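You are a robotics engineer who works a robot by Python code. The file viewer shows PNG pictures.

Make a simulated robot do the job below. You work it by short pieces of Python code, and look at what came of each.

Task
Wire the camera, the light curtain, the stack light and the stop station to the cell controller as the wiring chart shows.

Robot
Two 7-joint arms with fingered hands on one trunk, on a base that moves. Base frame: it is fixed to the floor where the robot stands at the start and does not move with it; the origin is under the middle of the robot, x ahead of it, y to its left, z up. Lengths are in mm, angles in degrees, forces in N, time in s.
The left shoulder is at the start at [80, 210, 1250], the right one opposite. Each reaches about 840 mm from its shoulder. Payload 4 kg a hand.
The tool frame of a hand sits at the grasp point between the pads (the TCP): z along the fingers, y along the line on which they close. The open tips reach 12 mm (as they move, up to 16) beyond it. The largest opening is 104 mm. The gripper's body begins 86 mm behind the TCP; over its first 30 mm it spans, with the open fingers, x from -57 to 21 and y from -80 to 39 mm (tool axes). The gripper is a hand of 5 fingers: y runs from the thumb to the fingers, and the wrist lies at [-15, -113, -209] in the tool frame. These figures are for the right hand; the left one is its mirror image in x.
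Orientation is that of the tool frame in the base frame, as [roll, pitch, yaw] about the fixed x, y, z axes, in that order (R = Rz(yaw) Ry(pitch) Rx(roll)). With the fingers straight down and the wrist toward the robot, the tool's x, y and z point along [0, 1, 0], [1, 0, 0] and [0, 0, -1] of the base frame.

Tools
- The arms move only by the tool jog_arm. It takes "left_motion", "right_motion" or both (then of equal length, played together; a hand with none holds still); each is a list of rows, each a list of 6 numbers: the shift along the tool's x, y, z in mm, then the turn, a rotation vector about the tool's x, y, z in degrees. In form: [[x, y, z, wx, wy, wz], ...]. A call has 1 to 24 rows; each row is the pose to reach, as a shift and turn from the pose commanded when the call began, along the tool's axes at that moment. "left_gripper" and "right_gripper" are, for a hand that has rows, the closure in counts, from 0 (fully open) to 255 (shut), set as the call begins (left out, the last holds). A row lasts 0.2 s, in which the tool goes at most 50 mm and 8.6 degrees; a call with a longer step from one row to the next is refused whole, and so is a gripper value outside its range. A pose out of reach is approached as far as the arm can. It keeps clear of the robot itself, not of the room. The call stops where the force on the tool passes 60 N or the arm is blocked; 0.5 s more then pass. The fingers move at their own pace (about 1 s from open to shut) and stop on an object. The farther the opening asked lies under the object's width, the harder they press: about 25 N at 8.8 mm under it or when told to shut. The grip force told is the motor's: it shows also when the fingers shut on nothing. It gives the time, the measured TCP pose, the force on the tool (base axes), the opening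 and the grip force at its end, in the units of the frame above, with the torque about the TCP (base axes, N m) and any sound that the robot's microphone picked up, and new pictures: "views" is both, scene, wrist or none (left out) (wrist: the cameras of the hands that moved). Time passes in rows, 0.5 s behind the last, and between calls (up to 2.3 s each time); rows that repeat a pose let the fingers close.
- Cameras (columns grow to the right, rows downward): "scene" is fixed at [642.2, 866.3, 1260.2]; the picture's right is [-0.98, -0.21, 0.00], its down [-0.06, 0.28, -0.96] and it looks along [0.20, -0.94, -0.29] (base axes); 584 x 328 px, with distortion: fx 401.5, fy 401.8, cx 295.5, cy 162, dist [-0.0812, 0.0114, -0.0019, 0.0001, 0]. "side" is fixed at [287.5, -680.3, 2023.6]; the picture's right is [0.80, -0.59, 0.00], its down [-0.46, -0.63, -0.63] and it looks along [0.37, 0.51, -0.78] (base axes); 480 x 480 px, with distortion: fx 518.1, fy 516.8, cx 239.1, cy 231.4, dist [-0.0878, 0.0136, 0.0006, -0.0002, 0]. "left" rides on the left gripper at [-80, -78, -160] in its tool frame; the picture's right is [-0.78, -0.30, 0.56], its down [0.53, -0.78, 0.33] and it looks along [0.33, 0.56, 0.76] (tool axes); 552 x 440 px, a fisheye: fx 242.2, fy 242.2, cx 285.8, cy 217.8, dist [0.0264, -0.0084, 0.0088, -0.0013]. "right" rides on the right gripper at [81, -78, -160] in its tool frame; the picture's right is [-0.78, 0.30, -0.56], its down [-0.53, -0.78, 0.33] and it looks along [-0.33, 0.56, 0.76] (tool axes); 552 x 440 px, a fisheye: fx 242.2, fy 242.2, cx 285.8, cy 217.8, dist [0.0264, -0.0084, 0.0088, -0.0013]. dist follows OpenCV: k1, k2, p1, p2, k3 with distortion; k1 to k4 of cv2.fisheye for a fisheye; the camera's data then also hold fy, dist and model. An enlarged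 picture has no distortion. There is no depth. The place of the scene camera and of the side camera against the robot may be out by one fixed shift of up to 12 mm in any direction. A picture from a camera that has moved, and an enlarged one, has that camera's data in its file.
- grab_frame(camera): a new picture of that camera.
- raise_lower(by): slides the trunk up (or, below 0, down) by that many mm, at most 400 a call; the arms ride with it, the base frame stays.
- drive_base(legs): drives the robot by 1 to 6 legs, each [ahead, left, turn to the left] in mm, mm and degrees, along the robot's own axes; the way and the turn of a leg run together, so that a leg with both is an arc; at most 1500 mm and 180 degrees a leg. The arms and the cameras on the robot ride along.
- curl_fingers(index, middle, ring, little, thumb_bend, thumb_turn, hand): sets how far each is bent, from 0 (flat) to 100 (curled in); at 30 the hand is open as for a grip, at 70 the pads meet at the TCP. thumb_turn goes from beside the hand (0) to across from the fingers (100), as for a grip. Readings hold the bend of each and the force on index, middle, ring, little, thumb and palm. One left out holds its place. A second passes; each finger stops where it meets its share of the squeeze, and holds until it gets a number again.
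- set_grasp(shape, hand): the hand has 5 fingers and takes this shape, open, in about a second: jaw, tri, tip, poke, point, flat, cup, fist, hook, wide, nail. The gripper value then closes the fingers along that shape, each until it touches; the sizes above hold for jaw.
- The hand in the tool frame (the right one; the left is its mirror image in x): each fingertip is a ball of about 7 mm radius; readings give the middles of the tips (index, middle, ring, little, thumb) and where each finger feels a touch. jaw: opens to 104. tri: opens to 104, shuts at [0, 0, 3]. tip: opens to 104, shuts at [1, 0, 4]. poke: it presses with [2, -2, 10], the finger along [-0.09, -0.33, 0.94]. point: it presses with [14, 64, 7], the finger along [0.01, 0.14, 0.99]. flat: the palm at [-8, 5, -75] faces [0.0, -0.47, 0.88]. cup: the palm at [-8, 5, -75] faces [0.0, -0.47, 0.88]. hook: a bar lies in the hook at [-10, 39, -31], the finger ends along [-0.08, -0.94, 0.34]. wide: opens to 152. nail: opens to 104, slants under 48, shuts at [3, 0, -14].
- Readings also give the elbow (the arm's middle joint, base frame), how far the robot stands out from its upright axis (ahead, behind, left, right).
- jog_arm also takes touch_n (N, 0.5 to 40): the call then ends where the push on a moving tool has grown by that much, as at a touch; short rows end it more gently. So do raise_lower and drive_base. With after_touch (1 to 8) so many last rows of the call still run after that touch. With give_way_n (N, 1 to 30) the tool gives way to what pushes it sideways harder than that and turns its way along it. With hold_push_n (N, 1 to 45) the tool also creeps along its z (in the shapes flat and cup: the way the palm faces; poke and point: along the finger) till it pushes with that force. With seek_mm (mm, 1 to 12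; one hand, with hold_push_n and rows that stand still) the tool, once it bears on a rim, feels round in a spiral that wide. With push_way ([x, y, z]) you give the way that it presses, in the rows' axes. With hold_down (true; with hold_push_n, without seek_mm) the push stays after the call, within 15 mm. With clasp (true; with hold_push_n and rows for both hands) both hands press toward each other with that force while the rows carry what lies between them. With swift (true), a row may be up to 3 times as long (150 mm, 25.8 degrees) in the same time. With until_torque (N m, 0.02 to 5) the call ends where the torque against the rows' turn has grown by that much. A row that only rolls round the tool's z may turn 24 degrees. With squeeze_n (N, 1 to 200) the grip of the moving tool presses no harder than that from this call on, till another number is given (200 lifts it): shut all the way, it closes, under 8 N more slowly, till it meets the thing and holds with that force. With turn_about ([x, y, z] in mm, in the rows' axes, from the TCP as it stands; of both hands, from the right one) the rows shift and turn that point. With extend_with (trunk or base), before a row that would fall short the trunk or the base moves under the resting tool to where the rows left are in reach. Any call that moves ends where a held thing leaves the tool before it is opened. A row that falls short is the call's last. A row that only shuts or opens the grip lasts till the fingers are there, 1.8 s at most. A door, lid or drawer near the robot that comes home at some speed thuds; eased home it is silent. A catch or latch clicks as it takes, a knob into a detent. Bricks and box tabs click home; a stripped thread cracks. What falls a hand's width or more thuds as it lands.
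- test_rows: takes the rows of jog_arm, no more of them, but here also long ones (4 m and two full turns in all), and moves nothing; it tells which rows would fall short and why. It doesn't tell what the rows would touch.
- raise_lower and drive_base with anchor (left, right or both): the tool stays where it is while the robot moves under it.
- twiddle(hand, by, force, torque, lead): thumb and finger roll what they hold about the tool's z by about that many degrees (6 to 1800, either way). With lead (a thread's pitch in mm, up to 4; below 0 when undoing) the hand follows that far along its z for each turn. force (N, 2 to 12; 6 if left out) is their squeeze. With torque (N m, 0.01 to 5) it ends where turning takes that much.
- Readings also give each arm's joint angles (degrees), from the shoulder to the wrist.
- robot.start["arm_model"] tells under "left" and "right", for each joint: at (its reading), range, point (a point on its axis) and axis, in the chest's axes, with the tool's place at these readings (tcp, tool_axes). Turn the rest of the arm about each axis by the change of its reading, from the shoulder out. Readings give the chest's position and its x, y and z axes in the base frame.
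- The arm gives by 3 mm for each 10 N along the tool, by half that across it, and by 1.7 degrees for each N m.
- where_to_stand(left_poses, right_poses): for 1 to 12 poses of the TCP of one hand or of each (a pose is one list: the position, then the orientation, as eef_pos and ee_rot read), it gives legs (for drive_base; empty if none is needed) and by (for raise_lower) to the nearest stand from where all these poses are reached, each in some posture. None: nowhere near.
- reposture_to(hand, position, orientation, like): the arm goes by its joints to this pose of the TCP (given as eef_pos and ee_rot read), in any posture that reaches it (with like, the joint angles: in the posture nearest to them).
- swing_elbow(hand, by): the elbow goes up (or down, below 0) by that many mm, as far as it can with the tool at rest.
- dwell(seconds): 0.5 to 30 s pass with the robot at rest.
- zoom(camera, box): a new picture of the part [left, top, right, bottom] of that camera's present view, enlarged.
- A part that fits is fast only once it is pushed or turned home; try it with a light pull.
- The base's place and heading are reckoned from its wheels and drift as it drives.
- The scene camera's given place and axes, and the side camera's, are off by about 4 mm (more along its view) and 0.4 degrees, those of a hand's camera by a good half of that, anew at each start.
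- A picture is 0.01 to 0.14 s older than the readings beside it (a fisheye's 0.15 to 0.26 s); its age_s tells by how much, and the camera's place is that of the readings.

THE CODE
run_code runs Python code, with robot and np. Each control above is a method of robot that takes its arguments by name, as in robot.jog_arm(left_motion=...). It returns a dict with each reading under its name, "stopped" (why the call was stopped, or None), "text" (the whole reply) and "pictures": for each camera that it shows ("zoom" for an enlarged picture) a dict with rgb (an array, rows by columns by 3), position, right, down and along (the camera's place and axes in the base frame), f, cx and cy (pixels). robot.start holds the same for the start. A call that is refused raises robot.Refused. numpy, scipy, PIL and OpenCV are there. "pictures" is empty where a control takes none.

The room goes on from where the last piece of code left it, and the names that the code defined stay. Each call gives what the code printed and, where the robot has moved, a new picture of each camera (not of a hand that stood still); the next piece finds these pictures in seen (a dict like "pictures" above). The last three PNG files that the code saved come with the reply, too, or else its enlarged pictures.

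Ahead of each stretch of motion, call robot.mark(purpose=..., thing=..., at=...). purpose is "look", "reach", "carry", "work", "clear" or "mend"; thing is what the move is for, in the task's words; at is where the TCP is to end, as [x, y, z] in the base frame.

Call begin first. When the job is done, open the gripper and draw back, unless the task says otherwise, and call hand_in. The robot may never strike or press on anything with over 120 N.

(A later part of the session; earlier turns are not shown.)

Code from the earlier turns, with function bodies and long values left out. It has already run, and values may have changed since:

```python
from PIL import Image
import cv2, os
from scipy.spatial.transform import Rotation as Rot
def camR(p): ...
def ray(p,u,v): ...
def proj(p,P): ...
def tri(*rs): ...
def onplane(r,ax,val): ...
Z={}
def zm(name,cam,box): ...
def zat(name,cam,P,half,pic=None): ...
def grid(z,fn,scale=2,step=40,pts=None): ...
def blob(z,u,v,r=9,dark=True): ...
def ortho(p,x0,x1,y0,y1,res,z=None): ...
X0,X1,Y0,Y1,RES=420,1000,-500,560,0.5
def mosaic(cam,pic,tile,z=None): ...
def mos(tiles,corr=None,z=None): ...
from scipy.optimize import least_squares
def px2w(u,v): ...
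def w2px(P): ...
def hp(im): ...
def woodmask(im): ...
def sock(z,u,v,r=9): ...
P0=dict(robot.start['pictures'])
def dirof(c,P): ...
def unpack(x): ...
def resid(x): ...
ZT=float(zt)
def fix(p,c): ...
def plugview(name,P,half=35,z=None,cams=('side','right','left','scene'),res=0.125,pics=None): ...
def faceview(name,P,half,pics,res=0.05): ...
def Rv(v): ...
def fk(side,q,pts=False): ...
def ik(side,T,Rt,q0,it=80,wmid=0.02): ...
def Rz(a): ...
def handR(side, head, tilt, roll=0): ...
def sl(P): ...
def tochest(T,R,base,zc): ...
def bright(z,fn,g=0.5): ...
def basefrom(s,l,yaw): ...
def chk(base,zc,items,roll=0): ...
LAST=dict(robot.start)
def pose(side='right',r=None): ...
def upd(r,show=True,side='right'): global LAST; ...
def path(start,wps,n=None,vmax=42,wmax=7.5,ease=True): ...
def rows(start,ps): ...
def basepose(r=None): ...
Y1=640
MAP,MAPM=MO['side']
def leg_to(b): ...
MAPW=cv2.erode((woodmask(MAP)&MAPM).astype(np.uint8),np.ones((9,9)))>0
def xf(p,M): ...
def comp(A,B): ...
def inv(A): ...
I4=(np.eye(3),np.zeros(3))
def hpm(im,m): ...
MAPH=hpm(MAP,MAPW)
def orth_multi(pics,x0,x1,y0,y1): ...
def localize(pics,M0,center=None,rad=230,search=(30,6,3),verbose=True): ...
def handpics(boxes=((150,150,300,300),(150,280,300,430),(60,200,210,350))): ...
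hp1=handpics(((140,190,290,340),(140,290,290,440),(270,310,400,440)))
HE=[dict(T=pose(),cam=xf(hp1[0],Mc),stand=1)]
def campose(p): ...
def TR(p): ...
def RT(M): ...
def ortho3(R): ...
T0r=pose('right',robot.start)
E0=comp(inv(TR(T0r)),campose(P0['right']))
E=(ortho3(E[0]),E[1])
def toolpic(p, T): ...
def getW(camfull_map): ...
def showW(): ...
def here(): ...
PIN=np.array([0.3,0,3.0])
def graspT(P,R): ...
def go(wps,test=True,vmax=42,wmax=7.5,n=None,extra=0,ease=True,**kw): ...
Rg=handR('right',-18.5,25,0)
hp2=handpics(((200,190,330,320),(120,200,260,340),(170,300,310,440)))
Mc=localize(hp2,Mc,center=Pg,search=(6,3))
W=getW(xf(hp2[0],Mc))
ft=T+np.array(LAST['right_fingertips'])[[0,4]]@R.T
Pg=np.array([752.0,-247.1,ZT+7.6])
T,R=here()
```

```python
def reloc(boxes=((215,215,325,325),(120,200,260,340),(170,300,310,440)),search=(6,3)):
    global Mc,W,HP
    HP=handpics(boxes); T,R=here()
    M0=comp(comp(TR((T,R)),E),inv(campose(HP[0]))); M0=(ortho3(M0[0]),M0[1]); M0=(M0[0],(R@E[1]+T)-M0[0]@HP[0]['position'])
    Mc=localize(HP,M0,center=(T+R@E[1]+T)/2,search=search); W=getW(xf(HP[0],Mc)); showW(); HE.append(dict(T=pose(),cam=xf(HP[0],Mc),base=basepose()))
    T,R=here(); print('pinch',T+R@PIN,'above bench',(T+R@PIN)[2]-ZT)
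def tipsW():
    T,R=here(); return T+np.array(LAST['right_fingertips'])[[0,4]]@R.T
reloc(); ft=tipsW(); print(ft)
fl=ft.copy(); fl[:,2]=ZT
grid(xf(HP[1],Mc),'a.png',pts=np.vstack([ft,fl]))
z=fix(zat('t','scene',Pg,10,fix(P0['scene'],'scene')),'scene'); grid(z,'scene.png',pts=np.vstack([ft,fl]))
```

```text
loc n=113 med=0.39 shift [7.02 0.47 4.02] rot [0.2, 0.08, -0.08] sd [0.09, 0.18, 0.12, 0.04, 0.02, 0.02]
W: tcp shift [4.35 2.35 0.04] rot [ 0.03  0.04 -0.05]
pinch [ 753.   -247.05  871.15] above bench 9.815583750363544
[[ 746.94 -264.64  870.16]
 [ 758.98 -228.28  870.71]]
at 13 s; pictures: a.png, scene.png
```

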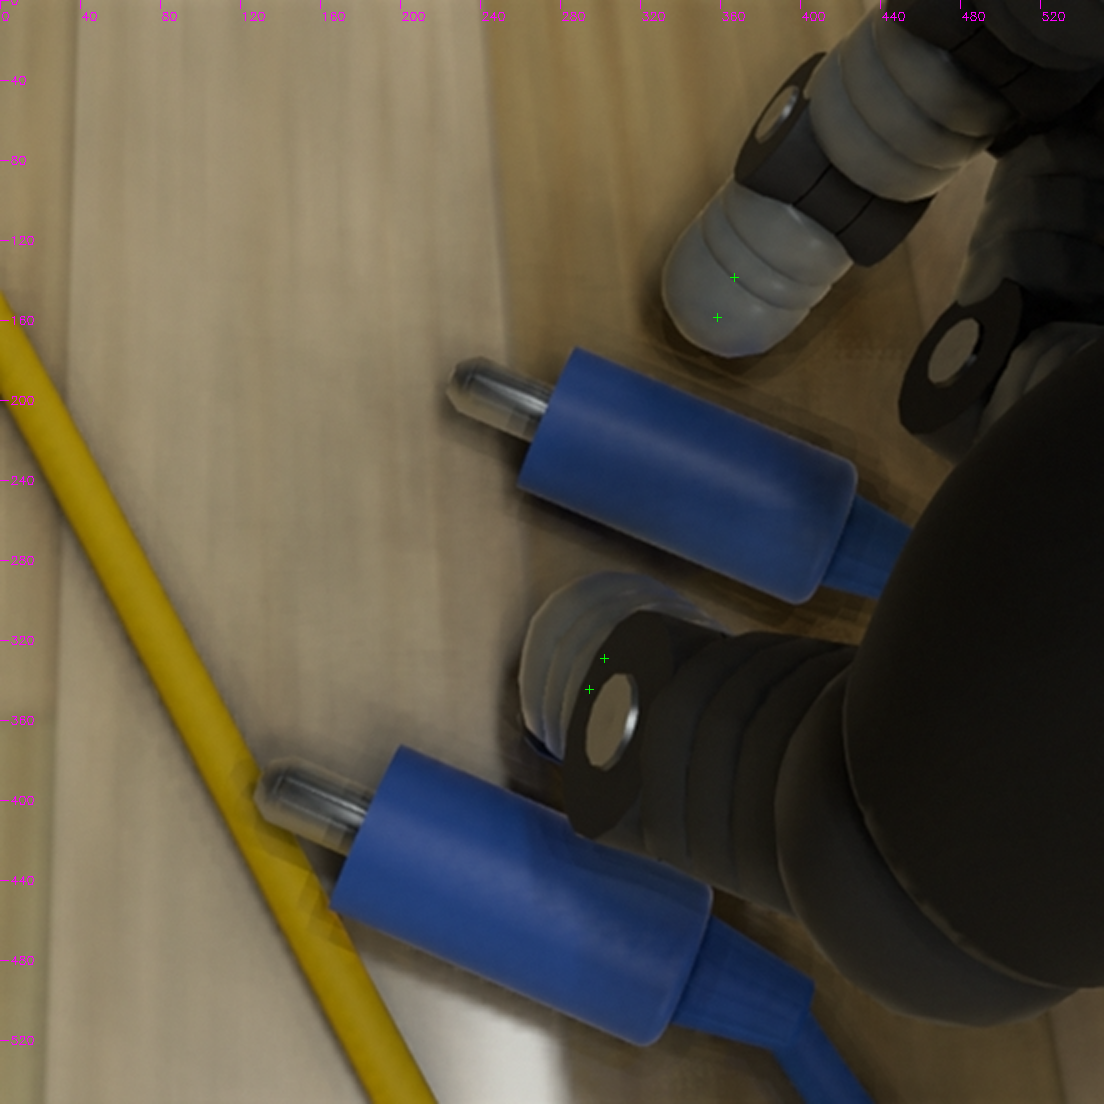

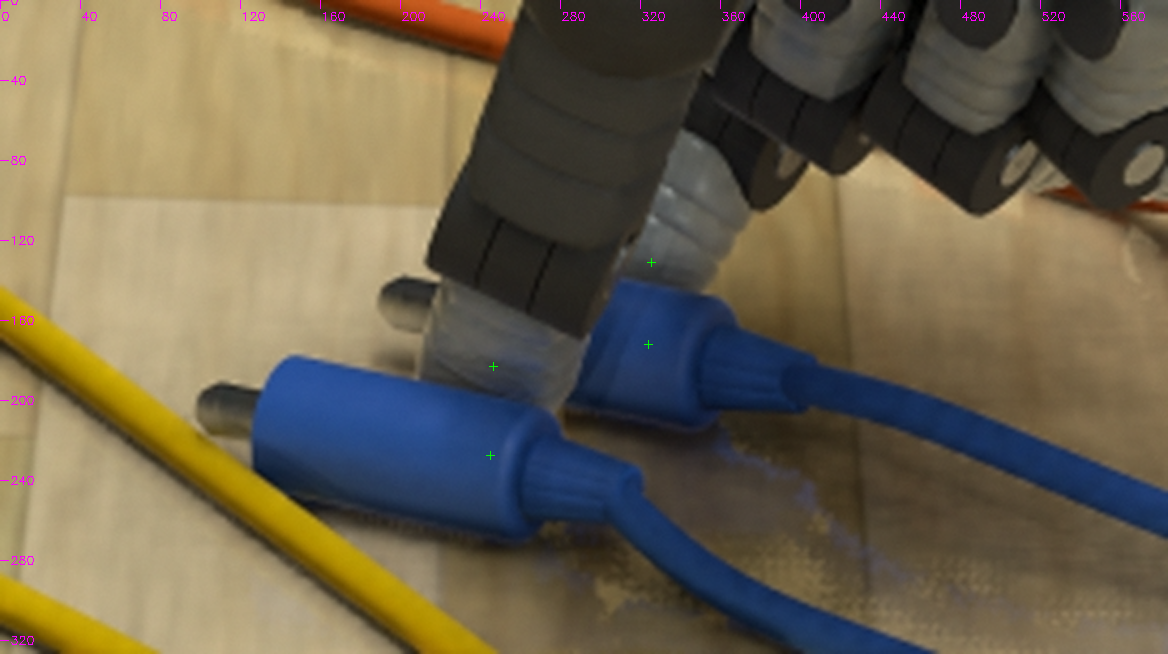

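```python
T,R=here()
go([(T+[-0.3,0,-1.2],R)],n=1,extra=3,right_gripper=255)
print(LAST['right_fingertips'],LAST['right_ft_torque'])
z=zm('t','right',(235,225,325,315)); grid(z,'a.png')
```

```text
t 14.0 stopped None pos [747.7, -249.3, 871.8] rot [179.7, -24.9, -18.4] F [0.5, -1.5, 2.4] gap 8.4 grip 11.8
  q [90.2, 26.7, -26.5, 78.0, -18.5, -69.9, 83.1] chest [237.3, 318.6, 1249.9] ff [20.2, 0.1, 0.1, 0.1, 20.1, 0.0]
  > right joints allow a turn about the tool's z of: [120.0, -210.0]
  rows 4 err [ 0.8 -0.4 -0.7] [-0.   0.  -0.1]
[[1.0, 8.4, 4.3], [-8.7, -3.6, -49.7], [-25.6, -7.1, -57.9], [-35.8, -8.1, -65.0], [1.5, -11.7, 1.7]] [0.0, -0.02, 0.02]
at 14 s; pictures: scene, right, side, a.png
```

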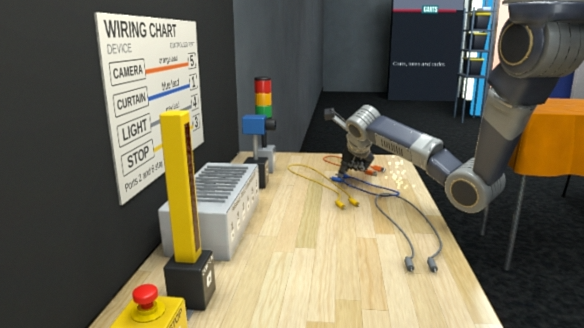

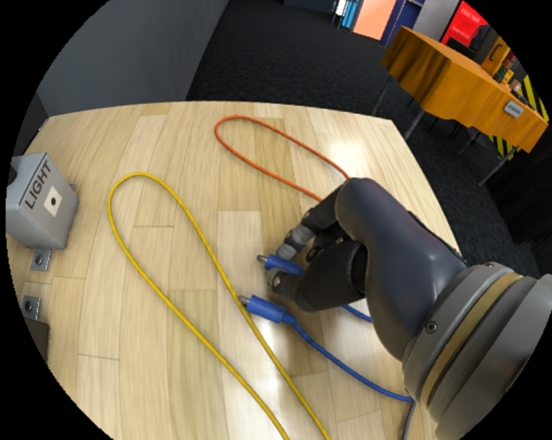

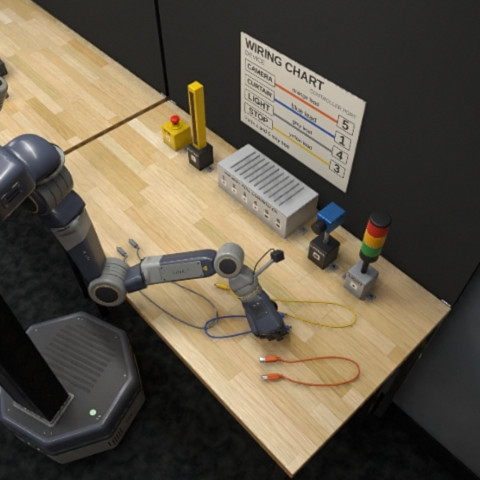

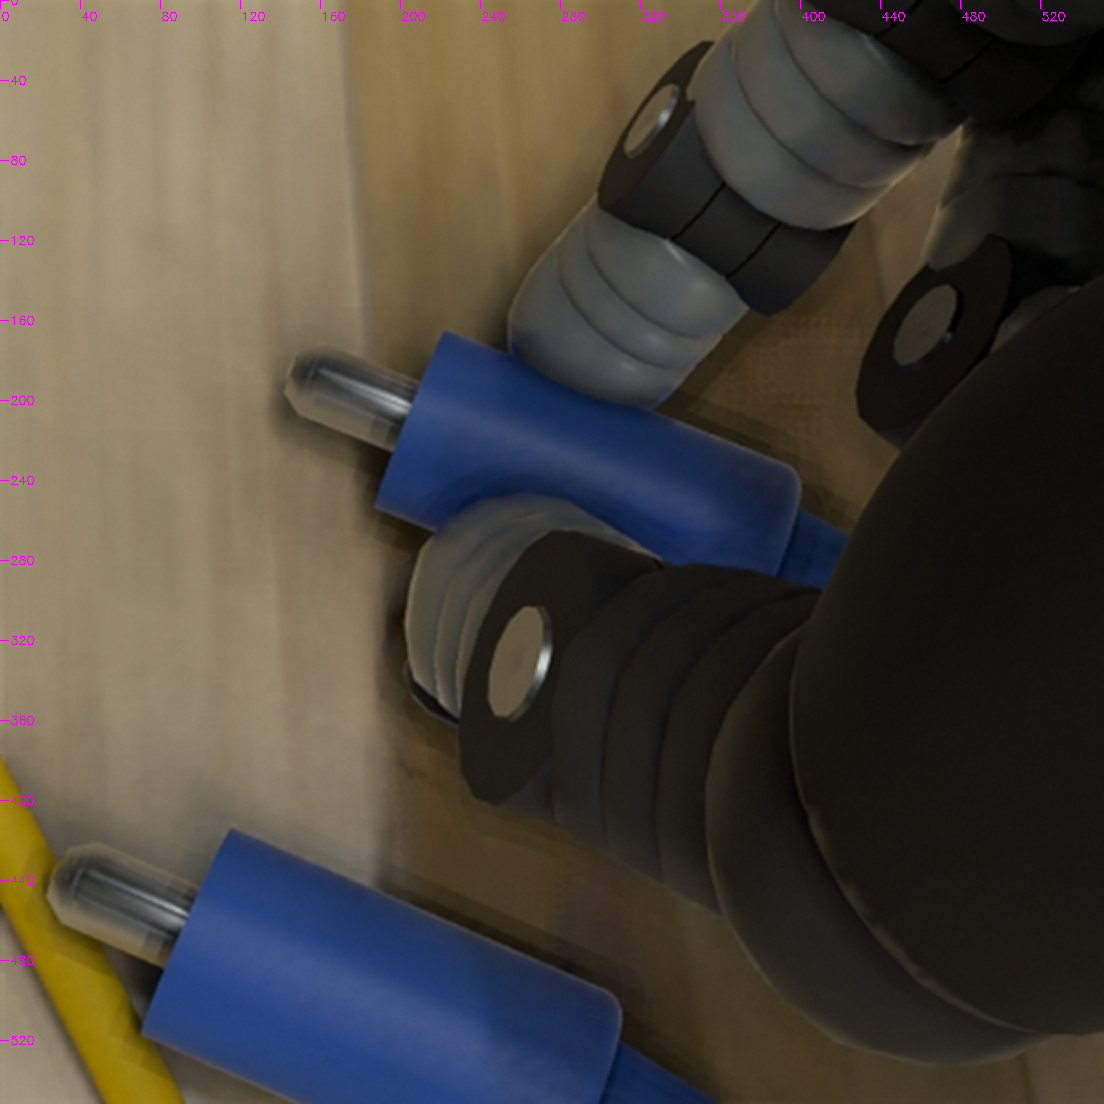

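```python
from scipy.spatial import ConvexHull
from scipy.ndimage import map_coordinates
DIM=dict(R=6.9,L=28.,r=2.75,l=9.5)
def frame(h,p,ro=0): return Rz(h)@Rv([0,-np.radians(p),0])@Rv([np.radians(ro),0,0])   # heading, pitch up, roll
th=np.linspace(0,2*np.pi,40,endpoint=False)
def circ(x,r): return np.c_[np.full(40,x),r*np.cos(th),r*np.sin(th)]
def rect(x,w,h): return np.array([[x,a*w/2,b*h/2] for a in(-1,1) for b in(-1,1)])
FD=dict(w=15.,h=11.,L=27.,nw=12.,nh=8.,l=12.)
def parts(kind,D=None):
    if kind=='round':
        D=D or DIM
        return [np.vstack([circ(0,D['R']),circ(-D['L']+1,D['R']),circ(-D['L'],D['R']-1)]),np.vstack([circ(0,D['r']),circ(D['l']-1.8,D['r']),circ(D['l'],D['r']-1.4)]),np.vstack([circ(-D['L'],4.3),circ(-D['L']-10,2.9)])]
    D=D or FD; c=.7
    body=np.vstack([rect(x,D['w']-2*c*a,D['h']-2*c*b) for x in(-c,-D['L']+c) for a,b in((0,1),(1,0))]+[rect(x,D['w']-2*c,D['h']-2*c) for x in(0,-D['L'])])
    return [body,np.vstack([rect(0,D['nw'],D['nh']),rect(D['l']-2,D['nw'],D['nh']),rect(D['l'],D['nw']-3,D['nh']-3)]),np.vstack([circ(-D['L'],4.3),circ(-D['L']-10,2.9)])]
def pp_(p,P):
    Q=(P-p['position'])@camR(p); return np.c_[Q[:,0]/Q[:,2]*p['f']+p['cx'],Q[:,1]/Q[:,2]*p['f']+p['cy']]
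def fitplug(views,F,Rp,kind='round',occl=(),wins=(2.0,1.2,.7,.5),prior=None,freedim=None,fn='fit.png',useparts=(0,1),sd0=(3,8)):
    F=np.array(F,float); D=dict(DIM if kind=='round' else FD); fd=freedim or []
    F00,R00=F.copy(),Rp.copy()
    ims=[cv2.GaussianBlur(v['rgb'].astype(np.float32),(0,0),1.0)**.7 for v in views]
    for win in wins:
        meas=[]; pt=parts(kind,D)
        for vi,v in enumerate(views):
            sc_=v['f']/((F-v['position'])@v['along']); H,Wd=v['rgb'].shape[:2]
            uv=[pp_(v,F+q@Rp.T) for q in pt]; hs=[ConvexHull(u) for u in uv]
            oc=[(pp_(v,np.array([a,b])),rad*v['f']/((a-v['position'])@v['along'])) for a,b,rad in occl]
            for k in useparts:
                vs=hs[k].vertices; acc=0
                for a,b in zip(vs,np.roll(vs,-1)):
                    e=uv[k][b]-uv[k][a]; ln=np.linalg.norm(e); nrm=np.array([e[1],-e[0]])/ln; step=.6*sc_
                    ts=np.arange(acc,ln,step); acc=(acc-ln)%step
                    for t in ts/ln:
                        c=uv[k][a]+t*e
                        if not(5<c[0]<Wd-6 and 5<c[1]<H-6): continue
                        if any((hs[j].equations[:,:2]@c+hs[j].equations[:,2]).max()<.4*sc_ for j in range(3) if j!=k): continue
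                        bad=False
                        for (A,B),rr in oc:
                            s=np.clip((c-A)@(B-A)/max((B-A)@(B-A),1e-6),0,1)
                            if np.linalg.norm(c-A-s*(B-A))<rr: bad=True
                        if bad: continue
                        ss=np.linspace(-win*sc_-1,win*sc_+1,41); pts=c+ss[:,None]*nrm
                        pr=np.stack([map_coordinates(ims[vi][...,ch],[pts[:,1],pts[:,0]],order=1,mode='nearest') for ch in range(3)],1)
                        g=np.linalg.norm(np.gradient(pr,ss,axis=0),axis=1); gw=g*np.exp(-.5*(ss/(win*sc_+1))**2)
                        i=gw.argmax()
                        if i in(0,40) or g[i]<.25: continue
                        meas.append((vi,k,a,b,t,nrm,pts[i],sc_,min(1,g[i]/1.0)))
        def f(x):
            R=Rv(np.radians(x[3:6]))@Rp; Dd=dict(D)
            for i,k in enumerate(fd): Dd[k]+=x[6+i]
            q=parts(kind,Dd); uv=[[pp_(v,F+x[:3]+w@R.T) for w in q] for v in views]
            r=[w*(uv[vi][k][a]*(1-t)+uv[vi][k][b]*t-m)@n/s/0.2 for vi,k,a,b,t,n,m,s,w in meas]
            ex=list((F+x[:3]-F00)/sd0[0]/3)+list(np.degrees(Rot.from_matrix(R@R00.T).as_rotvec())/sd0[1]/3)
            if kind=='round': ex.append(x[3:6]@Rp[:,0]*5)
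            return np.r_[r,ex]
        def ff(x):
            r=f(x); n=len(meas); r[:n]=np.sign(r[:n])*np.sqrt(np.log1p(r[:n]**2))*.5
            if prior: r=np.r_[r,prior(F+x[:3],Rv(np.radians(x[3:6]))@Rp)]
            return r
        so=least_squares(ff,np.zeros(6+len(fd)),diff_step=None,x_scale=1,max_nfev=25); x=so.x
        F=F+x[:3]; Rp=Rv(np.radians(x[3:6]))@Rp
        for i,k in enumerate(fd): D[k]+=x[6+i]
    sdv=np.sqrt(np.diag(np.linalg.inv(so.jac.T@so.jac)))
    a=Rp[:,0]; print('fit F',F.round(2),'head %.1f pitch %.1f'%(np.degrees(np.arctan2(a[1],a[0])),np.degrees(np.arcsin(a[2]))),'roll %.1f'%Rot.from_matrix(Rp).as_euler('xyz',degrees=True)[0],'n',[sum(m[0]==i for m in meas) for i in range(len(views))],'sd',sdv.round(2),{k:round(float(D[k]),2) for k in fd})
    overlay(views,F,Rp,kind,D,meas,fn)
    return F,Rp
def overlay(views,F,Rp,kind='round',D=None,meas=(),fn='fit.png',marks=None,half=30):
    out=[]
    for vi,v in enumerate(views):
        sc_=v['f']/((F-v['position'])@v['along']); c=pp_(v,(F-Rp[:,0]*7)[None])[0]; k=300/(half*sc_)
        A=np.array([[k,0,300-k*c[0]],[0,k,300-k*c[1]]]); im=cv2.warpAffine(v['rgb'],A,(600,600),flags=cv2.INTER_CUBIC)
        im=(255*(im/255.)**.75).astype(np.uint8)
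        for q in parts(kind,D)[:2]:
            u=pp_(v,F+q@Rp.T); u=u[ConvexHull(u).vertices]@A[:,:2].T+A[:,2]
            cv2.polylines(im,[np.round(u*16).astype(np.int32)],True,(0,255,0),1,cv2.LINE_AA,4)
        for m in meas:
            if m[0]==vi: u=A[:,:2]@m[6]+A[:,2]; cv2.circle(im,(int(round(u[0])),int(round(u[1]))),1,(255,0,255),-1)
        if marks is not None:
            for u in pp_(v,np.atleast_2d(marks))@A[:,:2].T+A[:,2]: cv2.drawMarker(im,(int(round(u[0])),int(round(u[1]))),(255,0,0),cv2.MARKER_CROSS,11,1)
        out.append(im)
    Image.fromarray(np.hstack(out)).save(fn)
def fixedview(c,P,half_mm=32):
    pic=fix(P0[c],c); h=half_mm*pic['f']/((P-pic['position'])@pic['along'])
    return fix(zat('t',c,P,h,pic),c)
vB1=[xf(HP[1],Mc),Z['bluside'],Z['bluleft']]
fitplug(vB1,[779.2,-215.7,ZT+7],frame(-18.5,0),freedim=['R','L','r','l'],fn='a.png')
fitplug([xf(HP[1],Mc),Z['bluside'],Z['bluleft']],[765.5,-251.6,ZT+7],frame(-18.5,0),freedim=['R','L','r','l'],fn='b.png')
```

```text
fit F [ 778.29 -215.34  867.27] head -20.9 pitch -0.5 roll -0.1 n [141, 142, 136] sd [0.09 0.05 0.11 0.24 0.41 0.16 0.03 0.16 0.07 0.17] {'R': 6.73, 'L': 27.74, 'r': 2.6, 'l': 9.28}
fit F [ 764.46 -251.34  867.28] head -20.8 pitch -0.1 roll 0.0 n [143, 142, 138] sd [0.09 0.05 0.09 0.22 0.33 0.14 0.03 0.15 0.06 0.16] {'R': 6.74, 'L': 27.74, 'r': 2.7, 'l': 9.33}
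at 14 s; pictures: a.png, b.png
```

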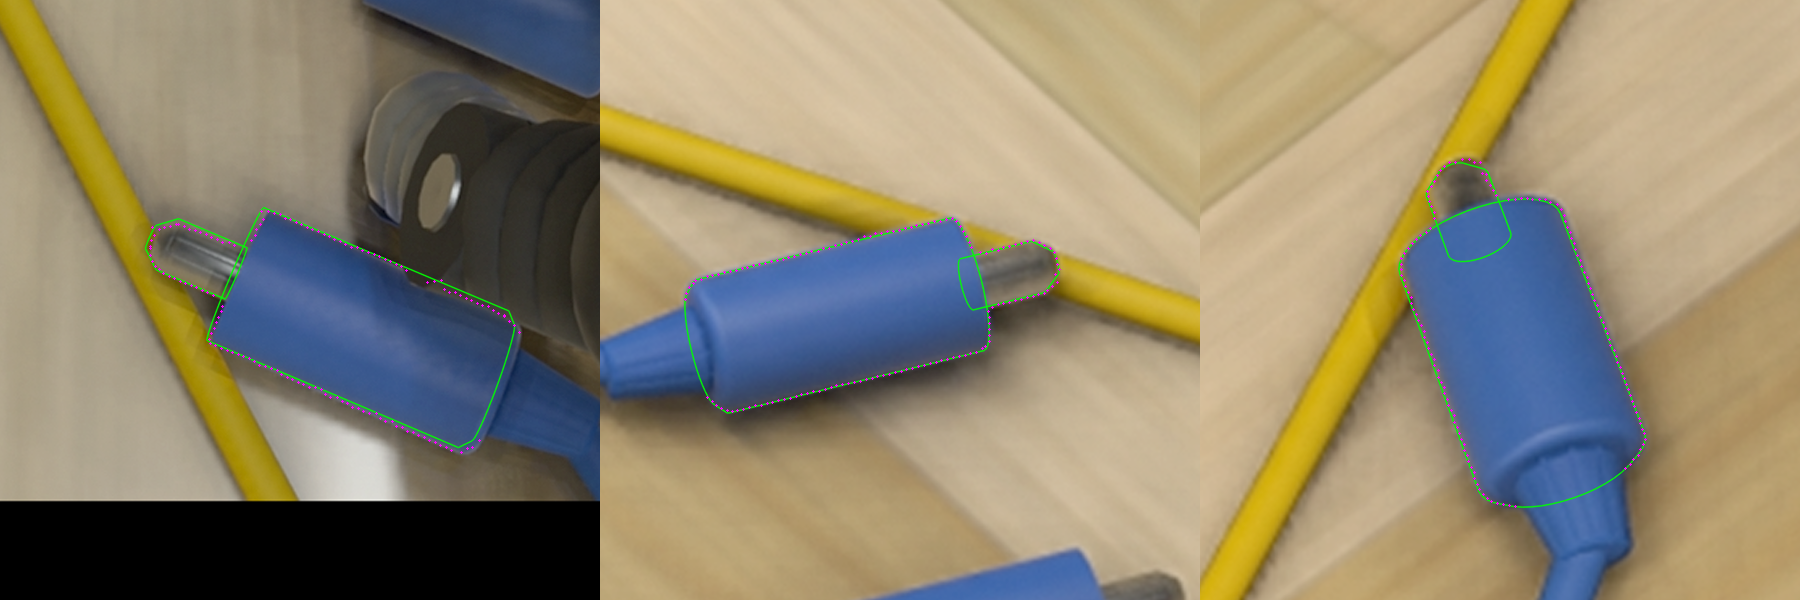

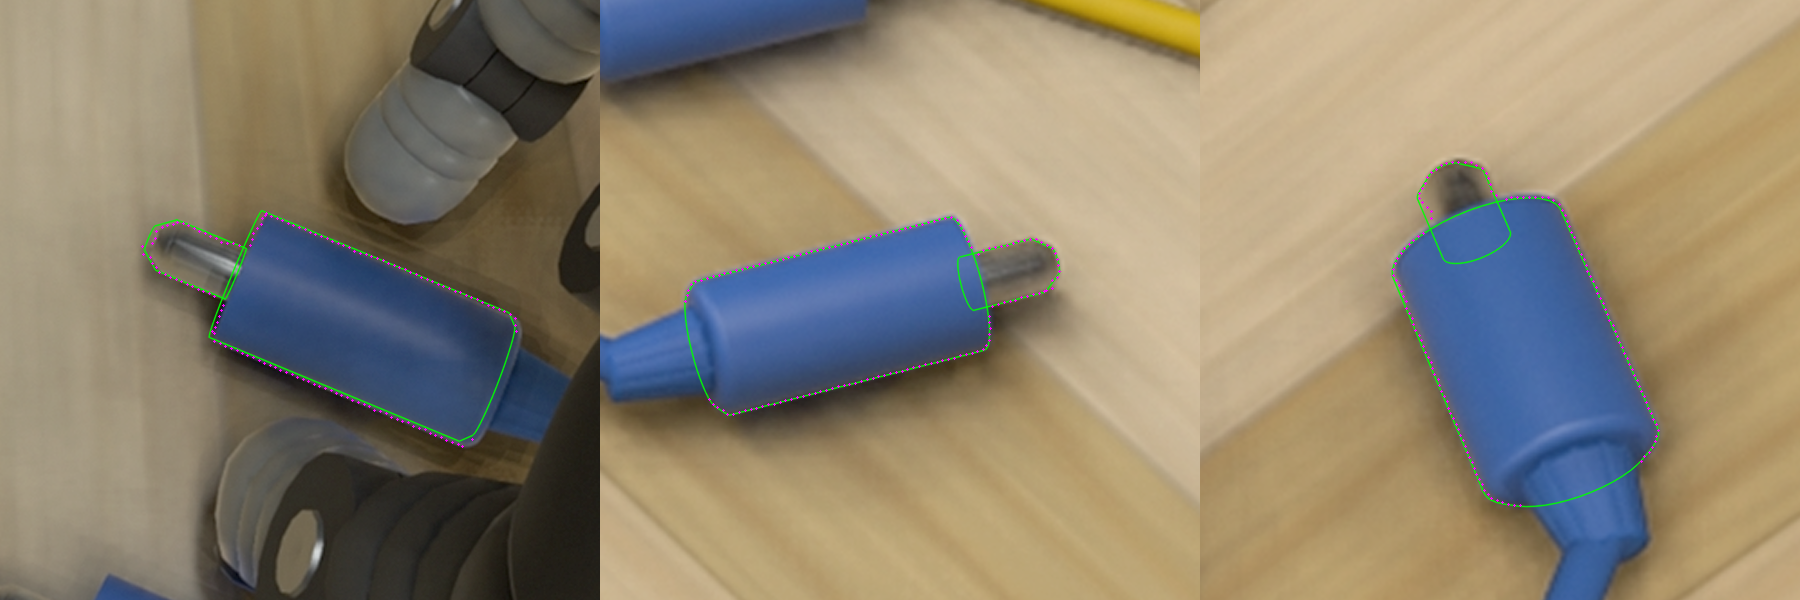

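```python
DIM=dict(R=6.75,L=27.8,r=2.7,l=9.4)
def chestpose(T,R,dz=0):
    Tr,Rr=RT(comp(inv(W),(R,T))); A=np.array(LAST['chest axes']).T
    return A.T@(Tr-np.array(LAST['chest position'])-[0,0,dz]),A.T@Rr
def sim(wps,dz=0,q=None,start=None,show=True):
    q=np.array(LAST['right_joint angles'] if q is None else q,float); s=start or here(); s=(s[0]+[0,0,dz*(start is None)],s[1]); out=[]
    for T,R in path(s,wps):
        q,e,a=ik('right',*chestpose(T,R,dz),q,it=30); out.append(np.r_[q,e,a])
    out=np.array(out)
    if show: print(len(out),'end',out[-1].round().astype(int),'min',out.min(0)[:7].round().astype(int),'max',out.max(0).round().astype(int))
    return out
for dz in (0,100,200):
  for head,tilt,roll in ((-20,25,0),(10,25,0),(40,25,0),(10,55,0),(40,55,0),(10,55,40),(40,55,40),(10,25,50),(40,25,50)):
    print(dz,head,tilt,roll,end=' : '); sim([(np.array([630,-90,1320.]),handR('right',head,tilt,roll))],dz)
```

```text
0 -20 25 0 : 12 end [  11  106   38  107 -108  -91   13    0    0] min [  11   25   -7   83 -108  -97   13] max [ 77 106  57 115 -23 -72  75   0   0]
0 10 25 0 : 12 end [  21  116   43  108  -93 -101  -22    0    0] min [  21   24   -7   83  -93 -102  -22] max [ 77 116  62 117 -21 -71  73   0   0]
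0 40 25 0 : 12 end [  35  124   57  100  -85 -115  -48    2    0] min [  32   24   -6   83  -85 -115  -48] max [ 77 124  70 114 -10 -71  71   2   0]
0 10 55 0 : 12 end [  30  121   54  122  -72 -109  -23    0    0] min [  30   22   -6   84  -72 -115  -23] max [ 77 121  66 127  -6 -70  73   2   1]
0 40 55 0 : 12 end [ 107   70    4  104   79 -115   59   37    6] min [  67   23   -5   84  -20 -115   30] max [107  70  26 115  79 -69  71  37   6]
0 10 55 40 : 12 end [  43  124   68   99  -92 -115    3   36    8] min [  36   25   -5   83  -92 -115   -1] max [ 77 124  78 109 -11 -72  73  36   8]
0 40 55 40 : 12 end [  58  124   91   81 -101 -115  -16   87   13] min [  44   25   -5   81 -101 -115  -17] max [ 77 124  91 101  -7 -72  71  87  13]
0 10 25 50 : 12 end [  50  124   82   72 -113 -115    0   64   10] min [  38   26   -6   72 -113 -115   -1] max [ 77 124  82  97 -16 -74  72  64  10]
0 40 25 50 : 12 end [  55  124   97   59 -121 -115  -19   82   10] min [  41   26   -6   59 -121 -115  -19] max [ 77 124  97  93 -14 -73  70  82  10]
100 -20 25 0 : 10 end [  6  95  50 122 -98 -81  12   0   0] min [  6  24  -7  83 -98 -99  12] max [ 76  95  57 122 -24 -72  75   0   0]
100 10 25 0 : 10 end [ 19 107  56 123 -83 -92 -30   0   0] min [  19   23   -6   84  -83 -105  -30] max [ 77 107  64 124 -18 -71  73   0   0]
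100 40 25 0 : 10 end [ 107   67  -14  115   68 -115   47   80   14] min [  65   22  -14   84  -21 -115    7] max [107  67  28 119  68 -70  70 105  25]
100 10 55 0 : 10 end [ 107   46    1  134   49 -115   67   14    3] min [  64   19   -5   85  -21 -115   41] max [107  46  28 134  49 -69  73  14   3]
100 40 55 0 : 10 end [ 107   49    7  112   72 -115   45   20    3] min [  68   21   -5   85  -19 -115   27] max [107  49  28 116  72 -69  70  20   3]
100 10 55 40 : 10 end [  45  121   80  111  -87 -111   -9    0    0] min [  42   25   -5   84  -87 -115   -9] max [ 77 121  84 113  -4 -72  73  26   6]
100 40 55 40 : 10 end [ 107   64  -16   93   90 -115   78  100   13] min [  69   25  -16   83  -18 -115   34] max [107  64  27 101  90 -72  78 100  13]
100 10 25 50 : 10 end [  47  121   85   86 -108 -114   -8    0    0] min [  40   26   -5   83 -108 -114   -8] max [ 77 121  86  97 -13 -74  71   0   0]
100 40 25 50 : 11 end [  51  123   96   73 -116 -115  -27    0    0] min [  43   26   -5   73 -116 -115  -27] max [ 77 123  96  93 -12 -73  69   0   0]
200 -20 25 0 : 8 end [  5  72  64 131 -75 -81  16   0   0] min [   5   21   -7   84  -75 -100   16] max [ 76  72  64 131 -24 -72  76   0   0]
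200 10 25 0 : 8 end [ 21  86  72 133 -58 -92 -32   0   0] min [  21   20   -6   85  -58 -111  -32] max [ 77  86  72 133 -12 -71  72   0   0]
200 40 25 0 : 9 end [ 107   41  -10  122   48 -115   27   31    6] min [  66   20  -10   84  -20 -115   13] max [107  41  25 122  48 -69  69  31   6]
200 10 55 0 : 8 end [  76   17   36  137   37 -103   38    0    0] min [  65   11   -5   86  -20 -103   38] max [ 77  22  36 137  37 -68  72   0   0]
200 40 55 0 : 10 end [  99   30   19  114   63 -115   24    2    0] min [  68   17   -5   84  -19 -115   19] max [ 99  30  33 115  63 -68  70   2   0]
200 10 55 40 : 8 end [ 107   37   -4  117   58 -115   81   53   10] min [  68   23   -5   84  -18 -115   51] max [107  37  26 117  58 -72  81  53  10]
200 40 55 40 : 10 end [ 107   46  -13   97   73 -115   62   81   11] min [  69   24  -13   83  -18 -115   34] max [107  46  27 100  73 -71  70  81  11]
200 10 25 50 : 9 end [  48  112   95   94 -100 -103  -15    0    0] min [  42   25   -5   82 -100 -115  -15] max [ 77 112  95  98 -11 -73  71   1   0]
200 40 25 50 : 11 end [  50  112  100   81 -108 -105  -33    0    0] min [  44   26   -5   81 -108 -112  -33] max [ 77 112 100  92 -10 -72  70   0   0]
at 14 s; pictures: none, as the robot has not moved
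```

```python
robot.mark(purpose='carry',thing='blue lead, first plug to port 1',at=[890,228,901])
T,R=here()
go([(T+[-3,2,45],R),(np.array([700,-185,1040.]),handR('right',-15,25,0)),(np.array([635,-100,1200.]),handR('right',-8,25,0))],vmax=36)
zm('a','scene',[300,60,500,260]); zm('b','side',[150,230,330,410])
```

```text
t 17.7 stopped stopped in row 11 (right hand): the held thing left the tool; the commanded pose is now the measured one pos [630.0, -100.7, 1200.2] rot [179.9, -25.0, -7.8] F [0.0, -0.3, -0.9] gap 0.0 grip 9.2
  q [35.7, 72.6, 35.1, 125.2, -66.2, -115.2, 1.5] chest [237.6, 318.5, 1248.8] ff [0.1, 0.0, 0.1, 0.1, 0.0, 0.0]
  > right joints allow a turn about the tool's z of: [90.0, -60.0]
  > heard: thud
  > stopped in row 11 (right hand): the held thing left the tool; the commanded pose is now the measured one
  rows 11 err [-0.3  1.6  0.4] [-0.1  0.1  0.1]
at 18 s; pictures: scene, right, side, 160_zoom.png, 161_zoom.png
```

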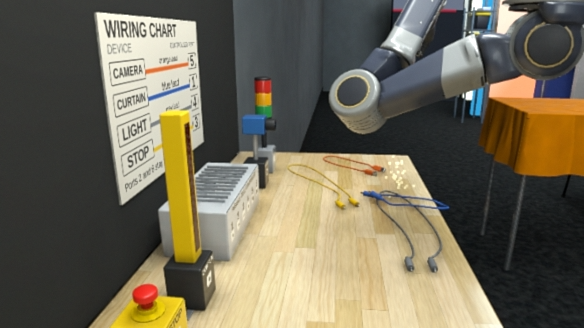

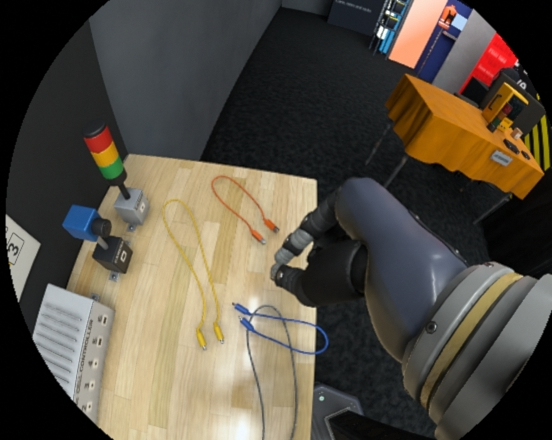

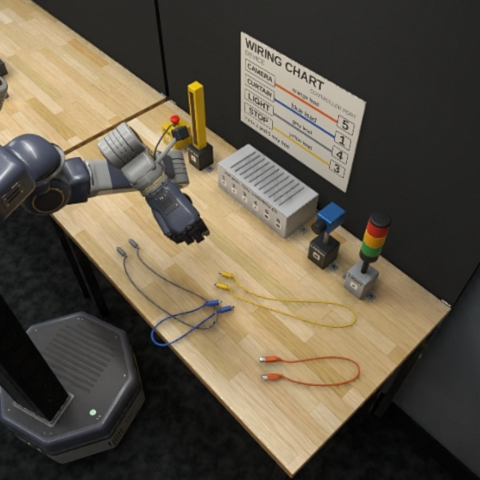

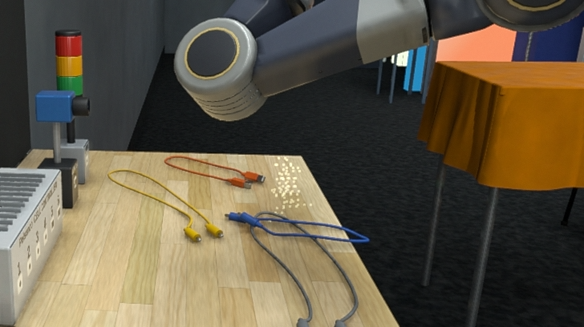

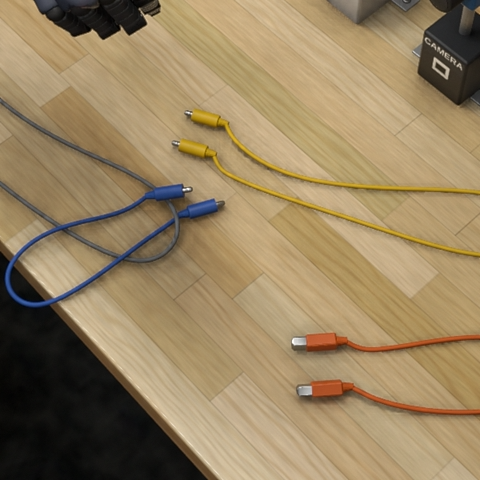

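```python
def topview(P,half,cams=('side',),fn='top.png',res=None,z=None,pics=None):
    res=res or half/400; ims=[]; P=np.array(P,float); out=[]
    for zz in (pics or cams):
        if isinstance(zz,str):
            c=zz; pic=fix(P0[c],c); uv=proj(pic,[P+np.array([a,b,0]) for a in(-half,half) for b in (-half,half)])
            H,Wd=pic['rgb'].shape[:2]
            zz=fix(zm('t',c,[max(0,uv[:,0].min()),max(0,uv[:,1].min()),min(Wd,uv[:,0].max()),min(H,uv[:,1].max())]),c)
        out.append(zz)
        im,_=ortho(zz,P[0]-half,P[0]+half,P[1]-half,P[1]+half,res,P[2]); im=im.copy(); st=10 if half<70 else (20 if half<150 else 50)
        for t in range(int(np.ceil((P[0]-half)/st)*st),int(P[0]+half),st):
            Y=int((P[0]+half-t)/res); cv2.line(im,(0,Y),(10,Y),(255,0,255),1); cv2.putText(im,str(t),(12,Y+4),0,.4,(255,0,255),1)
        for t in range(int(np.ceil((P[1]-half)/st)*st),int(P[1]+half),st):
            X=int((P[1]+half-t)/res); cv2.line(im,(X,0),(X,10),(255,0,255),1); cv2.putText(im,str(t),(X-12,22),0,.4,(255,0,255),1)
        ims.append(im)
    Image.fromarray(np.hstack(ims)).save(fn); return out
reloc(((150,250,290,390),(220,290,340,410),(120,170,260,310)))
vs=topview([575,-80,ZT+4],130,pics=['side',xf(HP[2],Mc)])
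vz=topview([645,-112,ZT+7],50,pics=['side',xf(zm('t','right',(222,288,282,348)),Mc)],fn='b.png')
z=fixedview('scene',np.array([630,-110,ZT+5.]),35); grid(z,'c.png')
```

```text
loc n=159 med=0.22 shift [6.36 1.16 2.61] rot [0.09, 0.03, 0.26] sd [0.55, 0.56, 0.13, 0.06, 0.06, 0.02]
W: tcp shift [ 4.77  0.51 -0.61] rot [0.15 0.05 0.25]
pinch [ 636.29 -100.4  1197.  ] above bench 335.66885076376957
at 18 s; pictures: top.png, b.png, c.png
```

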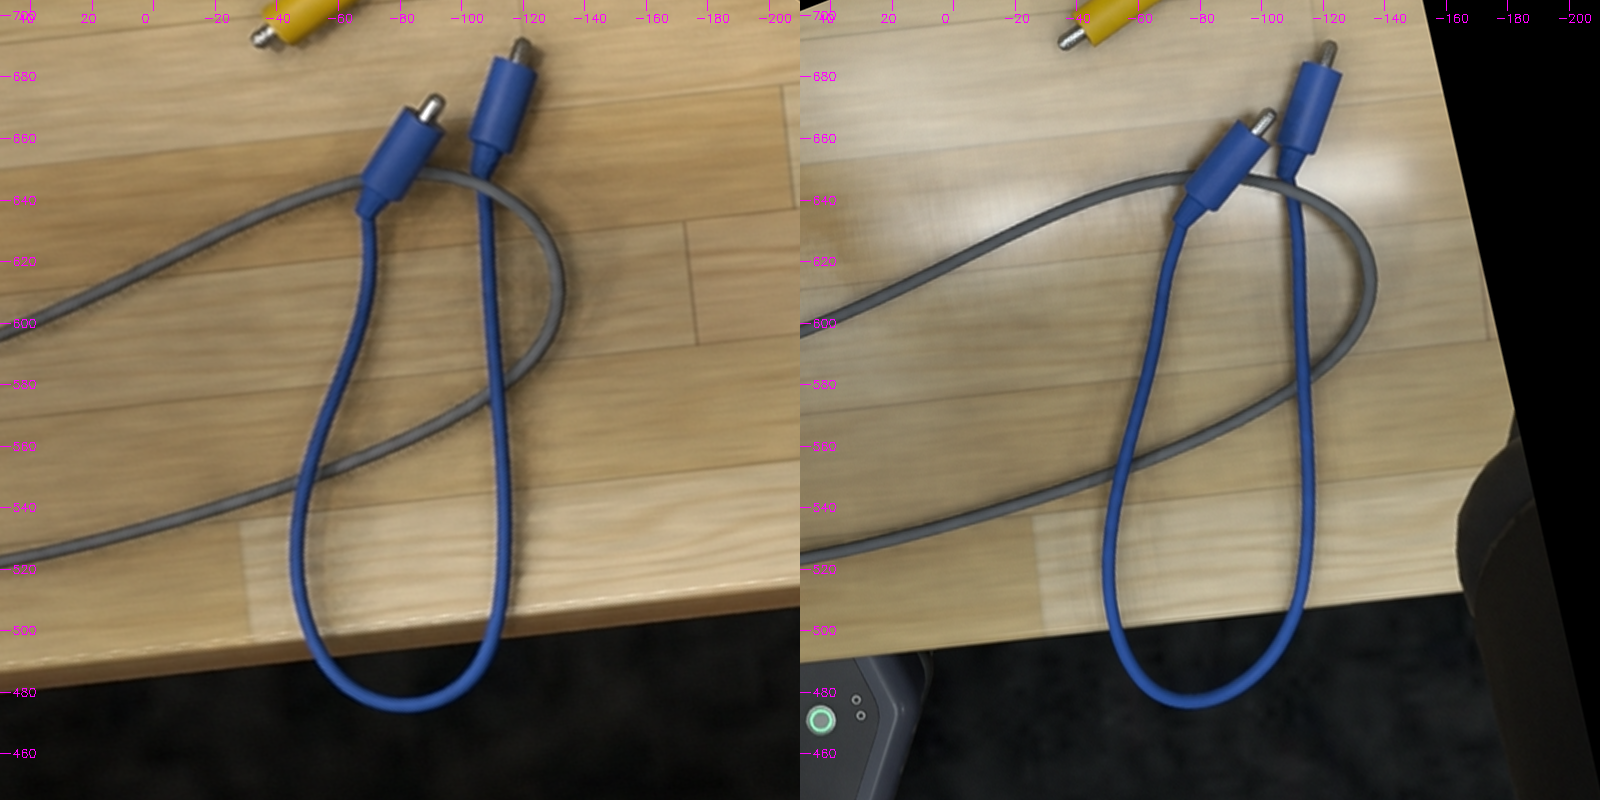

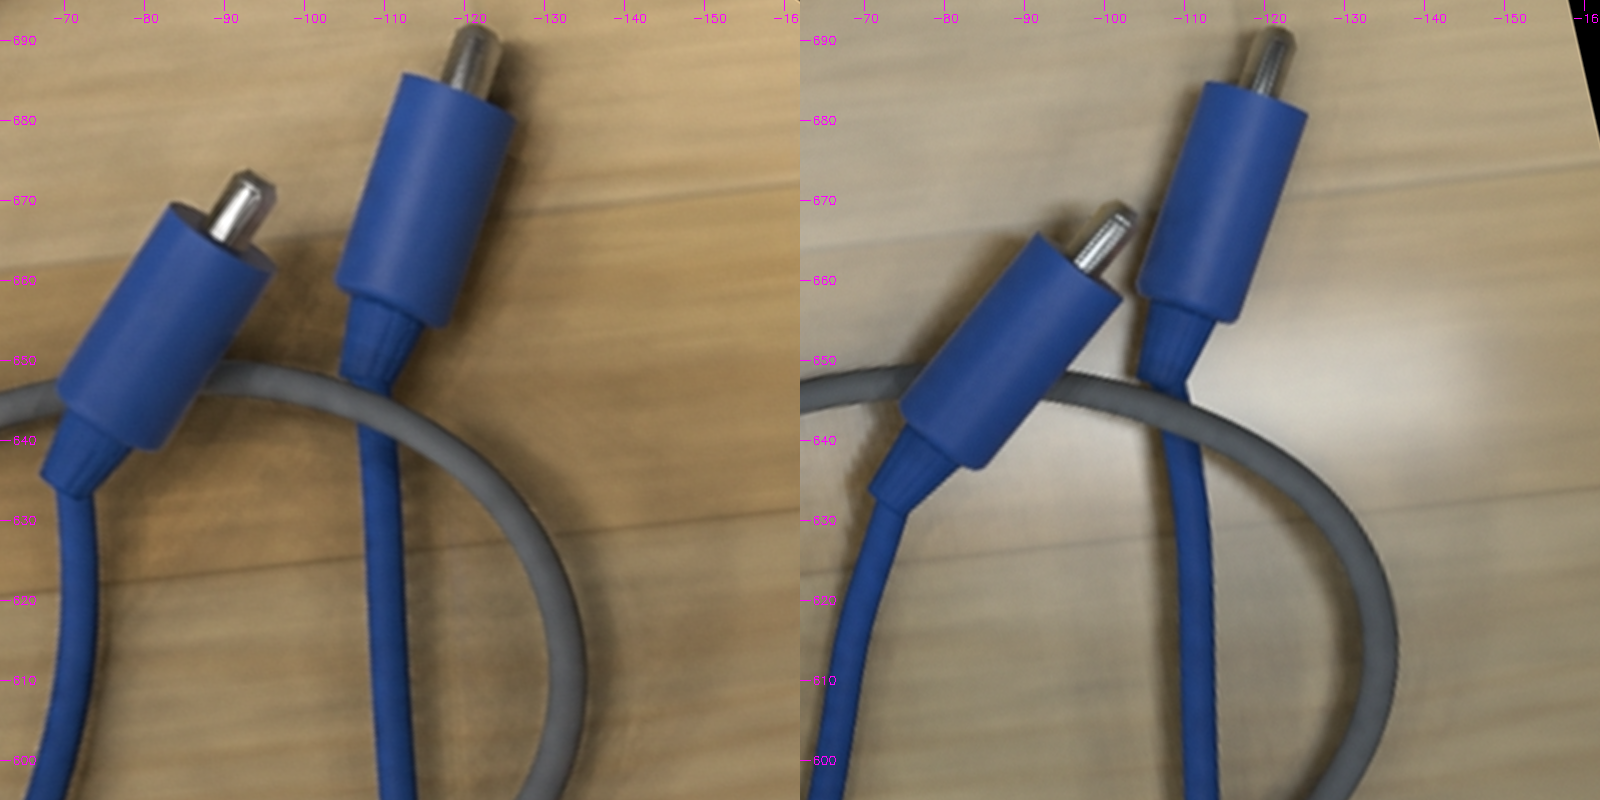

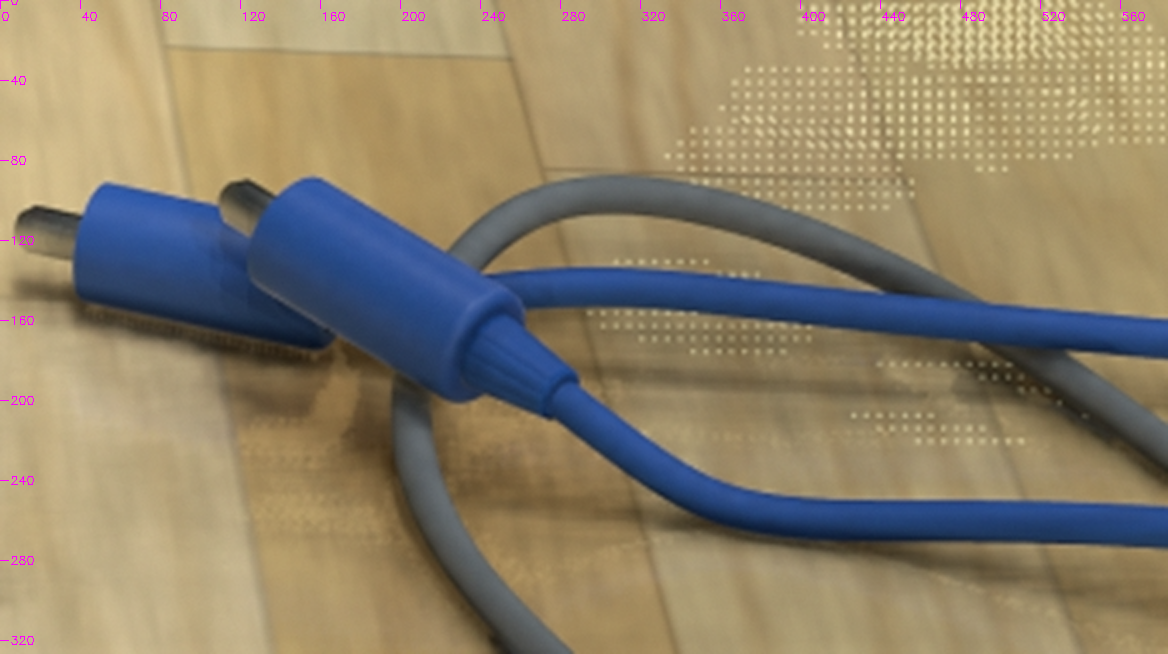

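```python
vB=vz+[z]
FB2,RB2=fitplug(vB,[661,-94,ZT+19],frame(-38,18),fn='b.png',wins=(3,2,1.2,.7,.5))
FB1,RB1=fitplug(vz,[682,-119,ZT+7],frame(-18,0),fn='c.png')
robot.mark(purpose='mend',thing='blue lead, dropped plug',at=[float(x) for x in FB2-RB2[:,0]*16])
r=upd(robot.set_grasp(shape='nail',hand='right')); print(r['right_fingertips'],r['right_bend'])
```

```text
fit F [661.48 -95.65 880.07] head -39.4 pitch 9.8 roll 0.4 n [142, 151, 130] sd [0.05 0.06 0.06 0.22 0.23 0.18] {}
fit F [ 682.81 -119.13  867.7 ] head -19.0 pitch 0.6 roll -0.0 n [146, 148] sd [0.06 0.04 0.11 0.23 0.4  0.17] {}
t 18.8 stopped None pos [630.1, -100.8, 1200.2] rot [179.9, -25.0, -7.8] F [0.1, 0.4, -0.6] gap 96.4 grip 0.0
  q [35.7, 72.6, 35.1, 125.2, -66.2, -115.2, 1.5] chest [237.7, 318.5, 1248.8] ff [0.0, 0.0, 0.0, 0.0, 0.1, 0.0]
[[0.6, 55.4, 2.8], [-7.5, -3.9, -48.3], [-24.7, -5.9, -56.0], [-35.6, -8.6, -62.3], [0.1, -54.2, 4.0]] [32.0, 93.0, 96.0, 97.0, 32.0, 97.0]
at 19 s; pictures: scene, right, side, b.png, c.png
```

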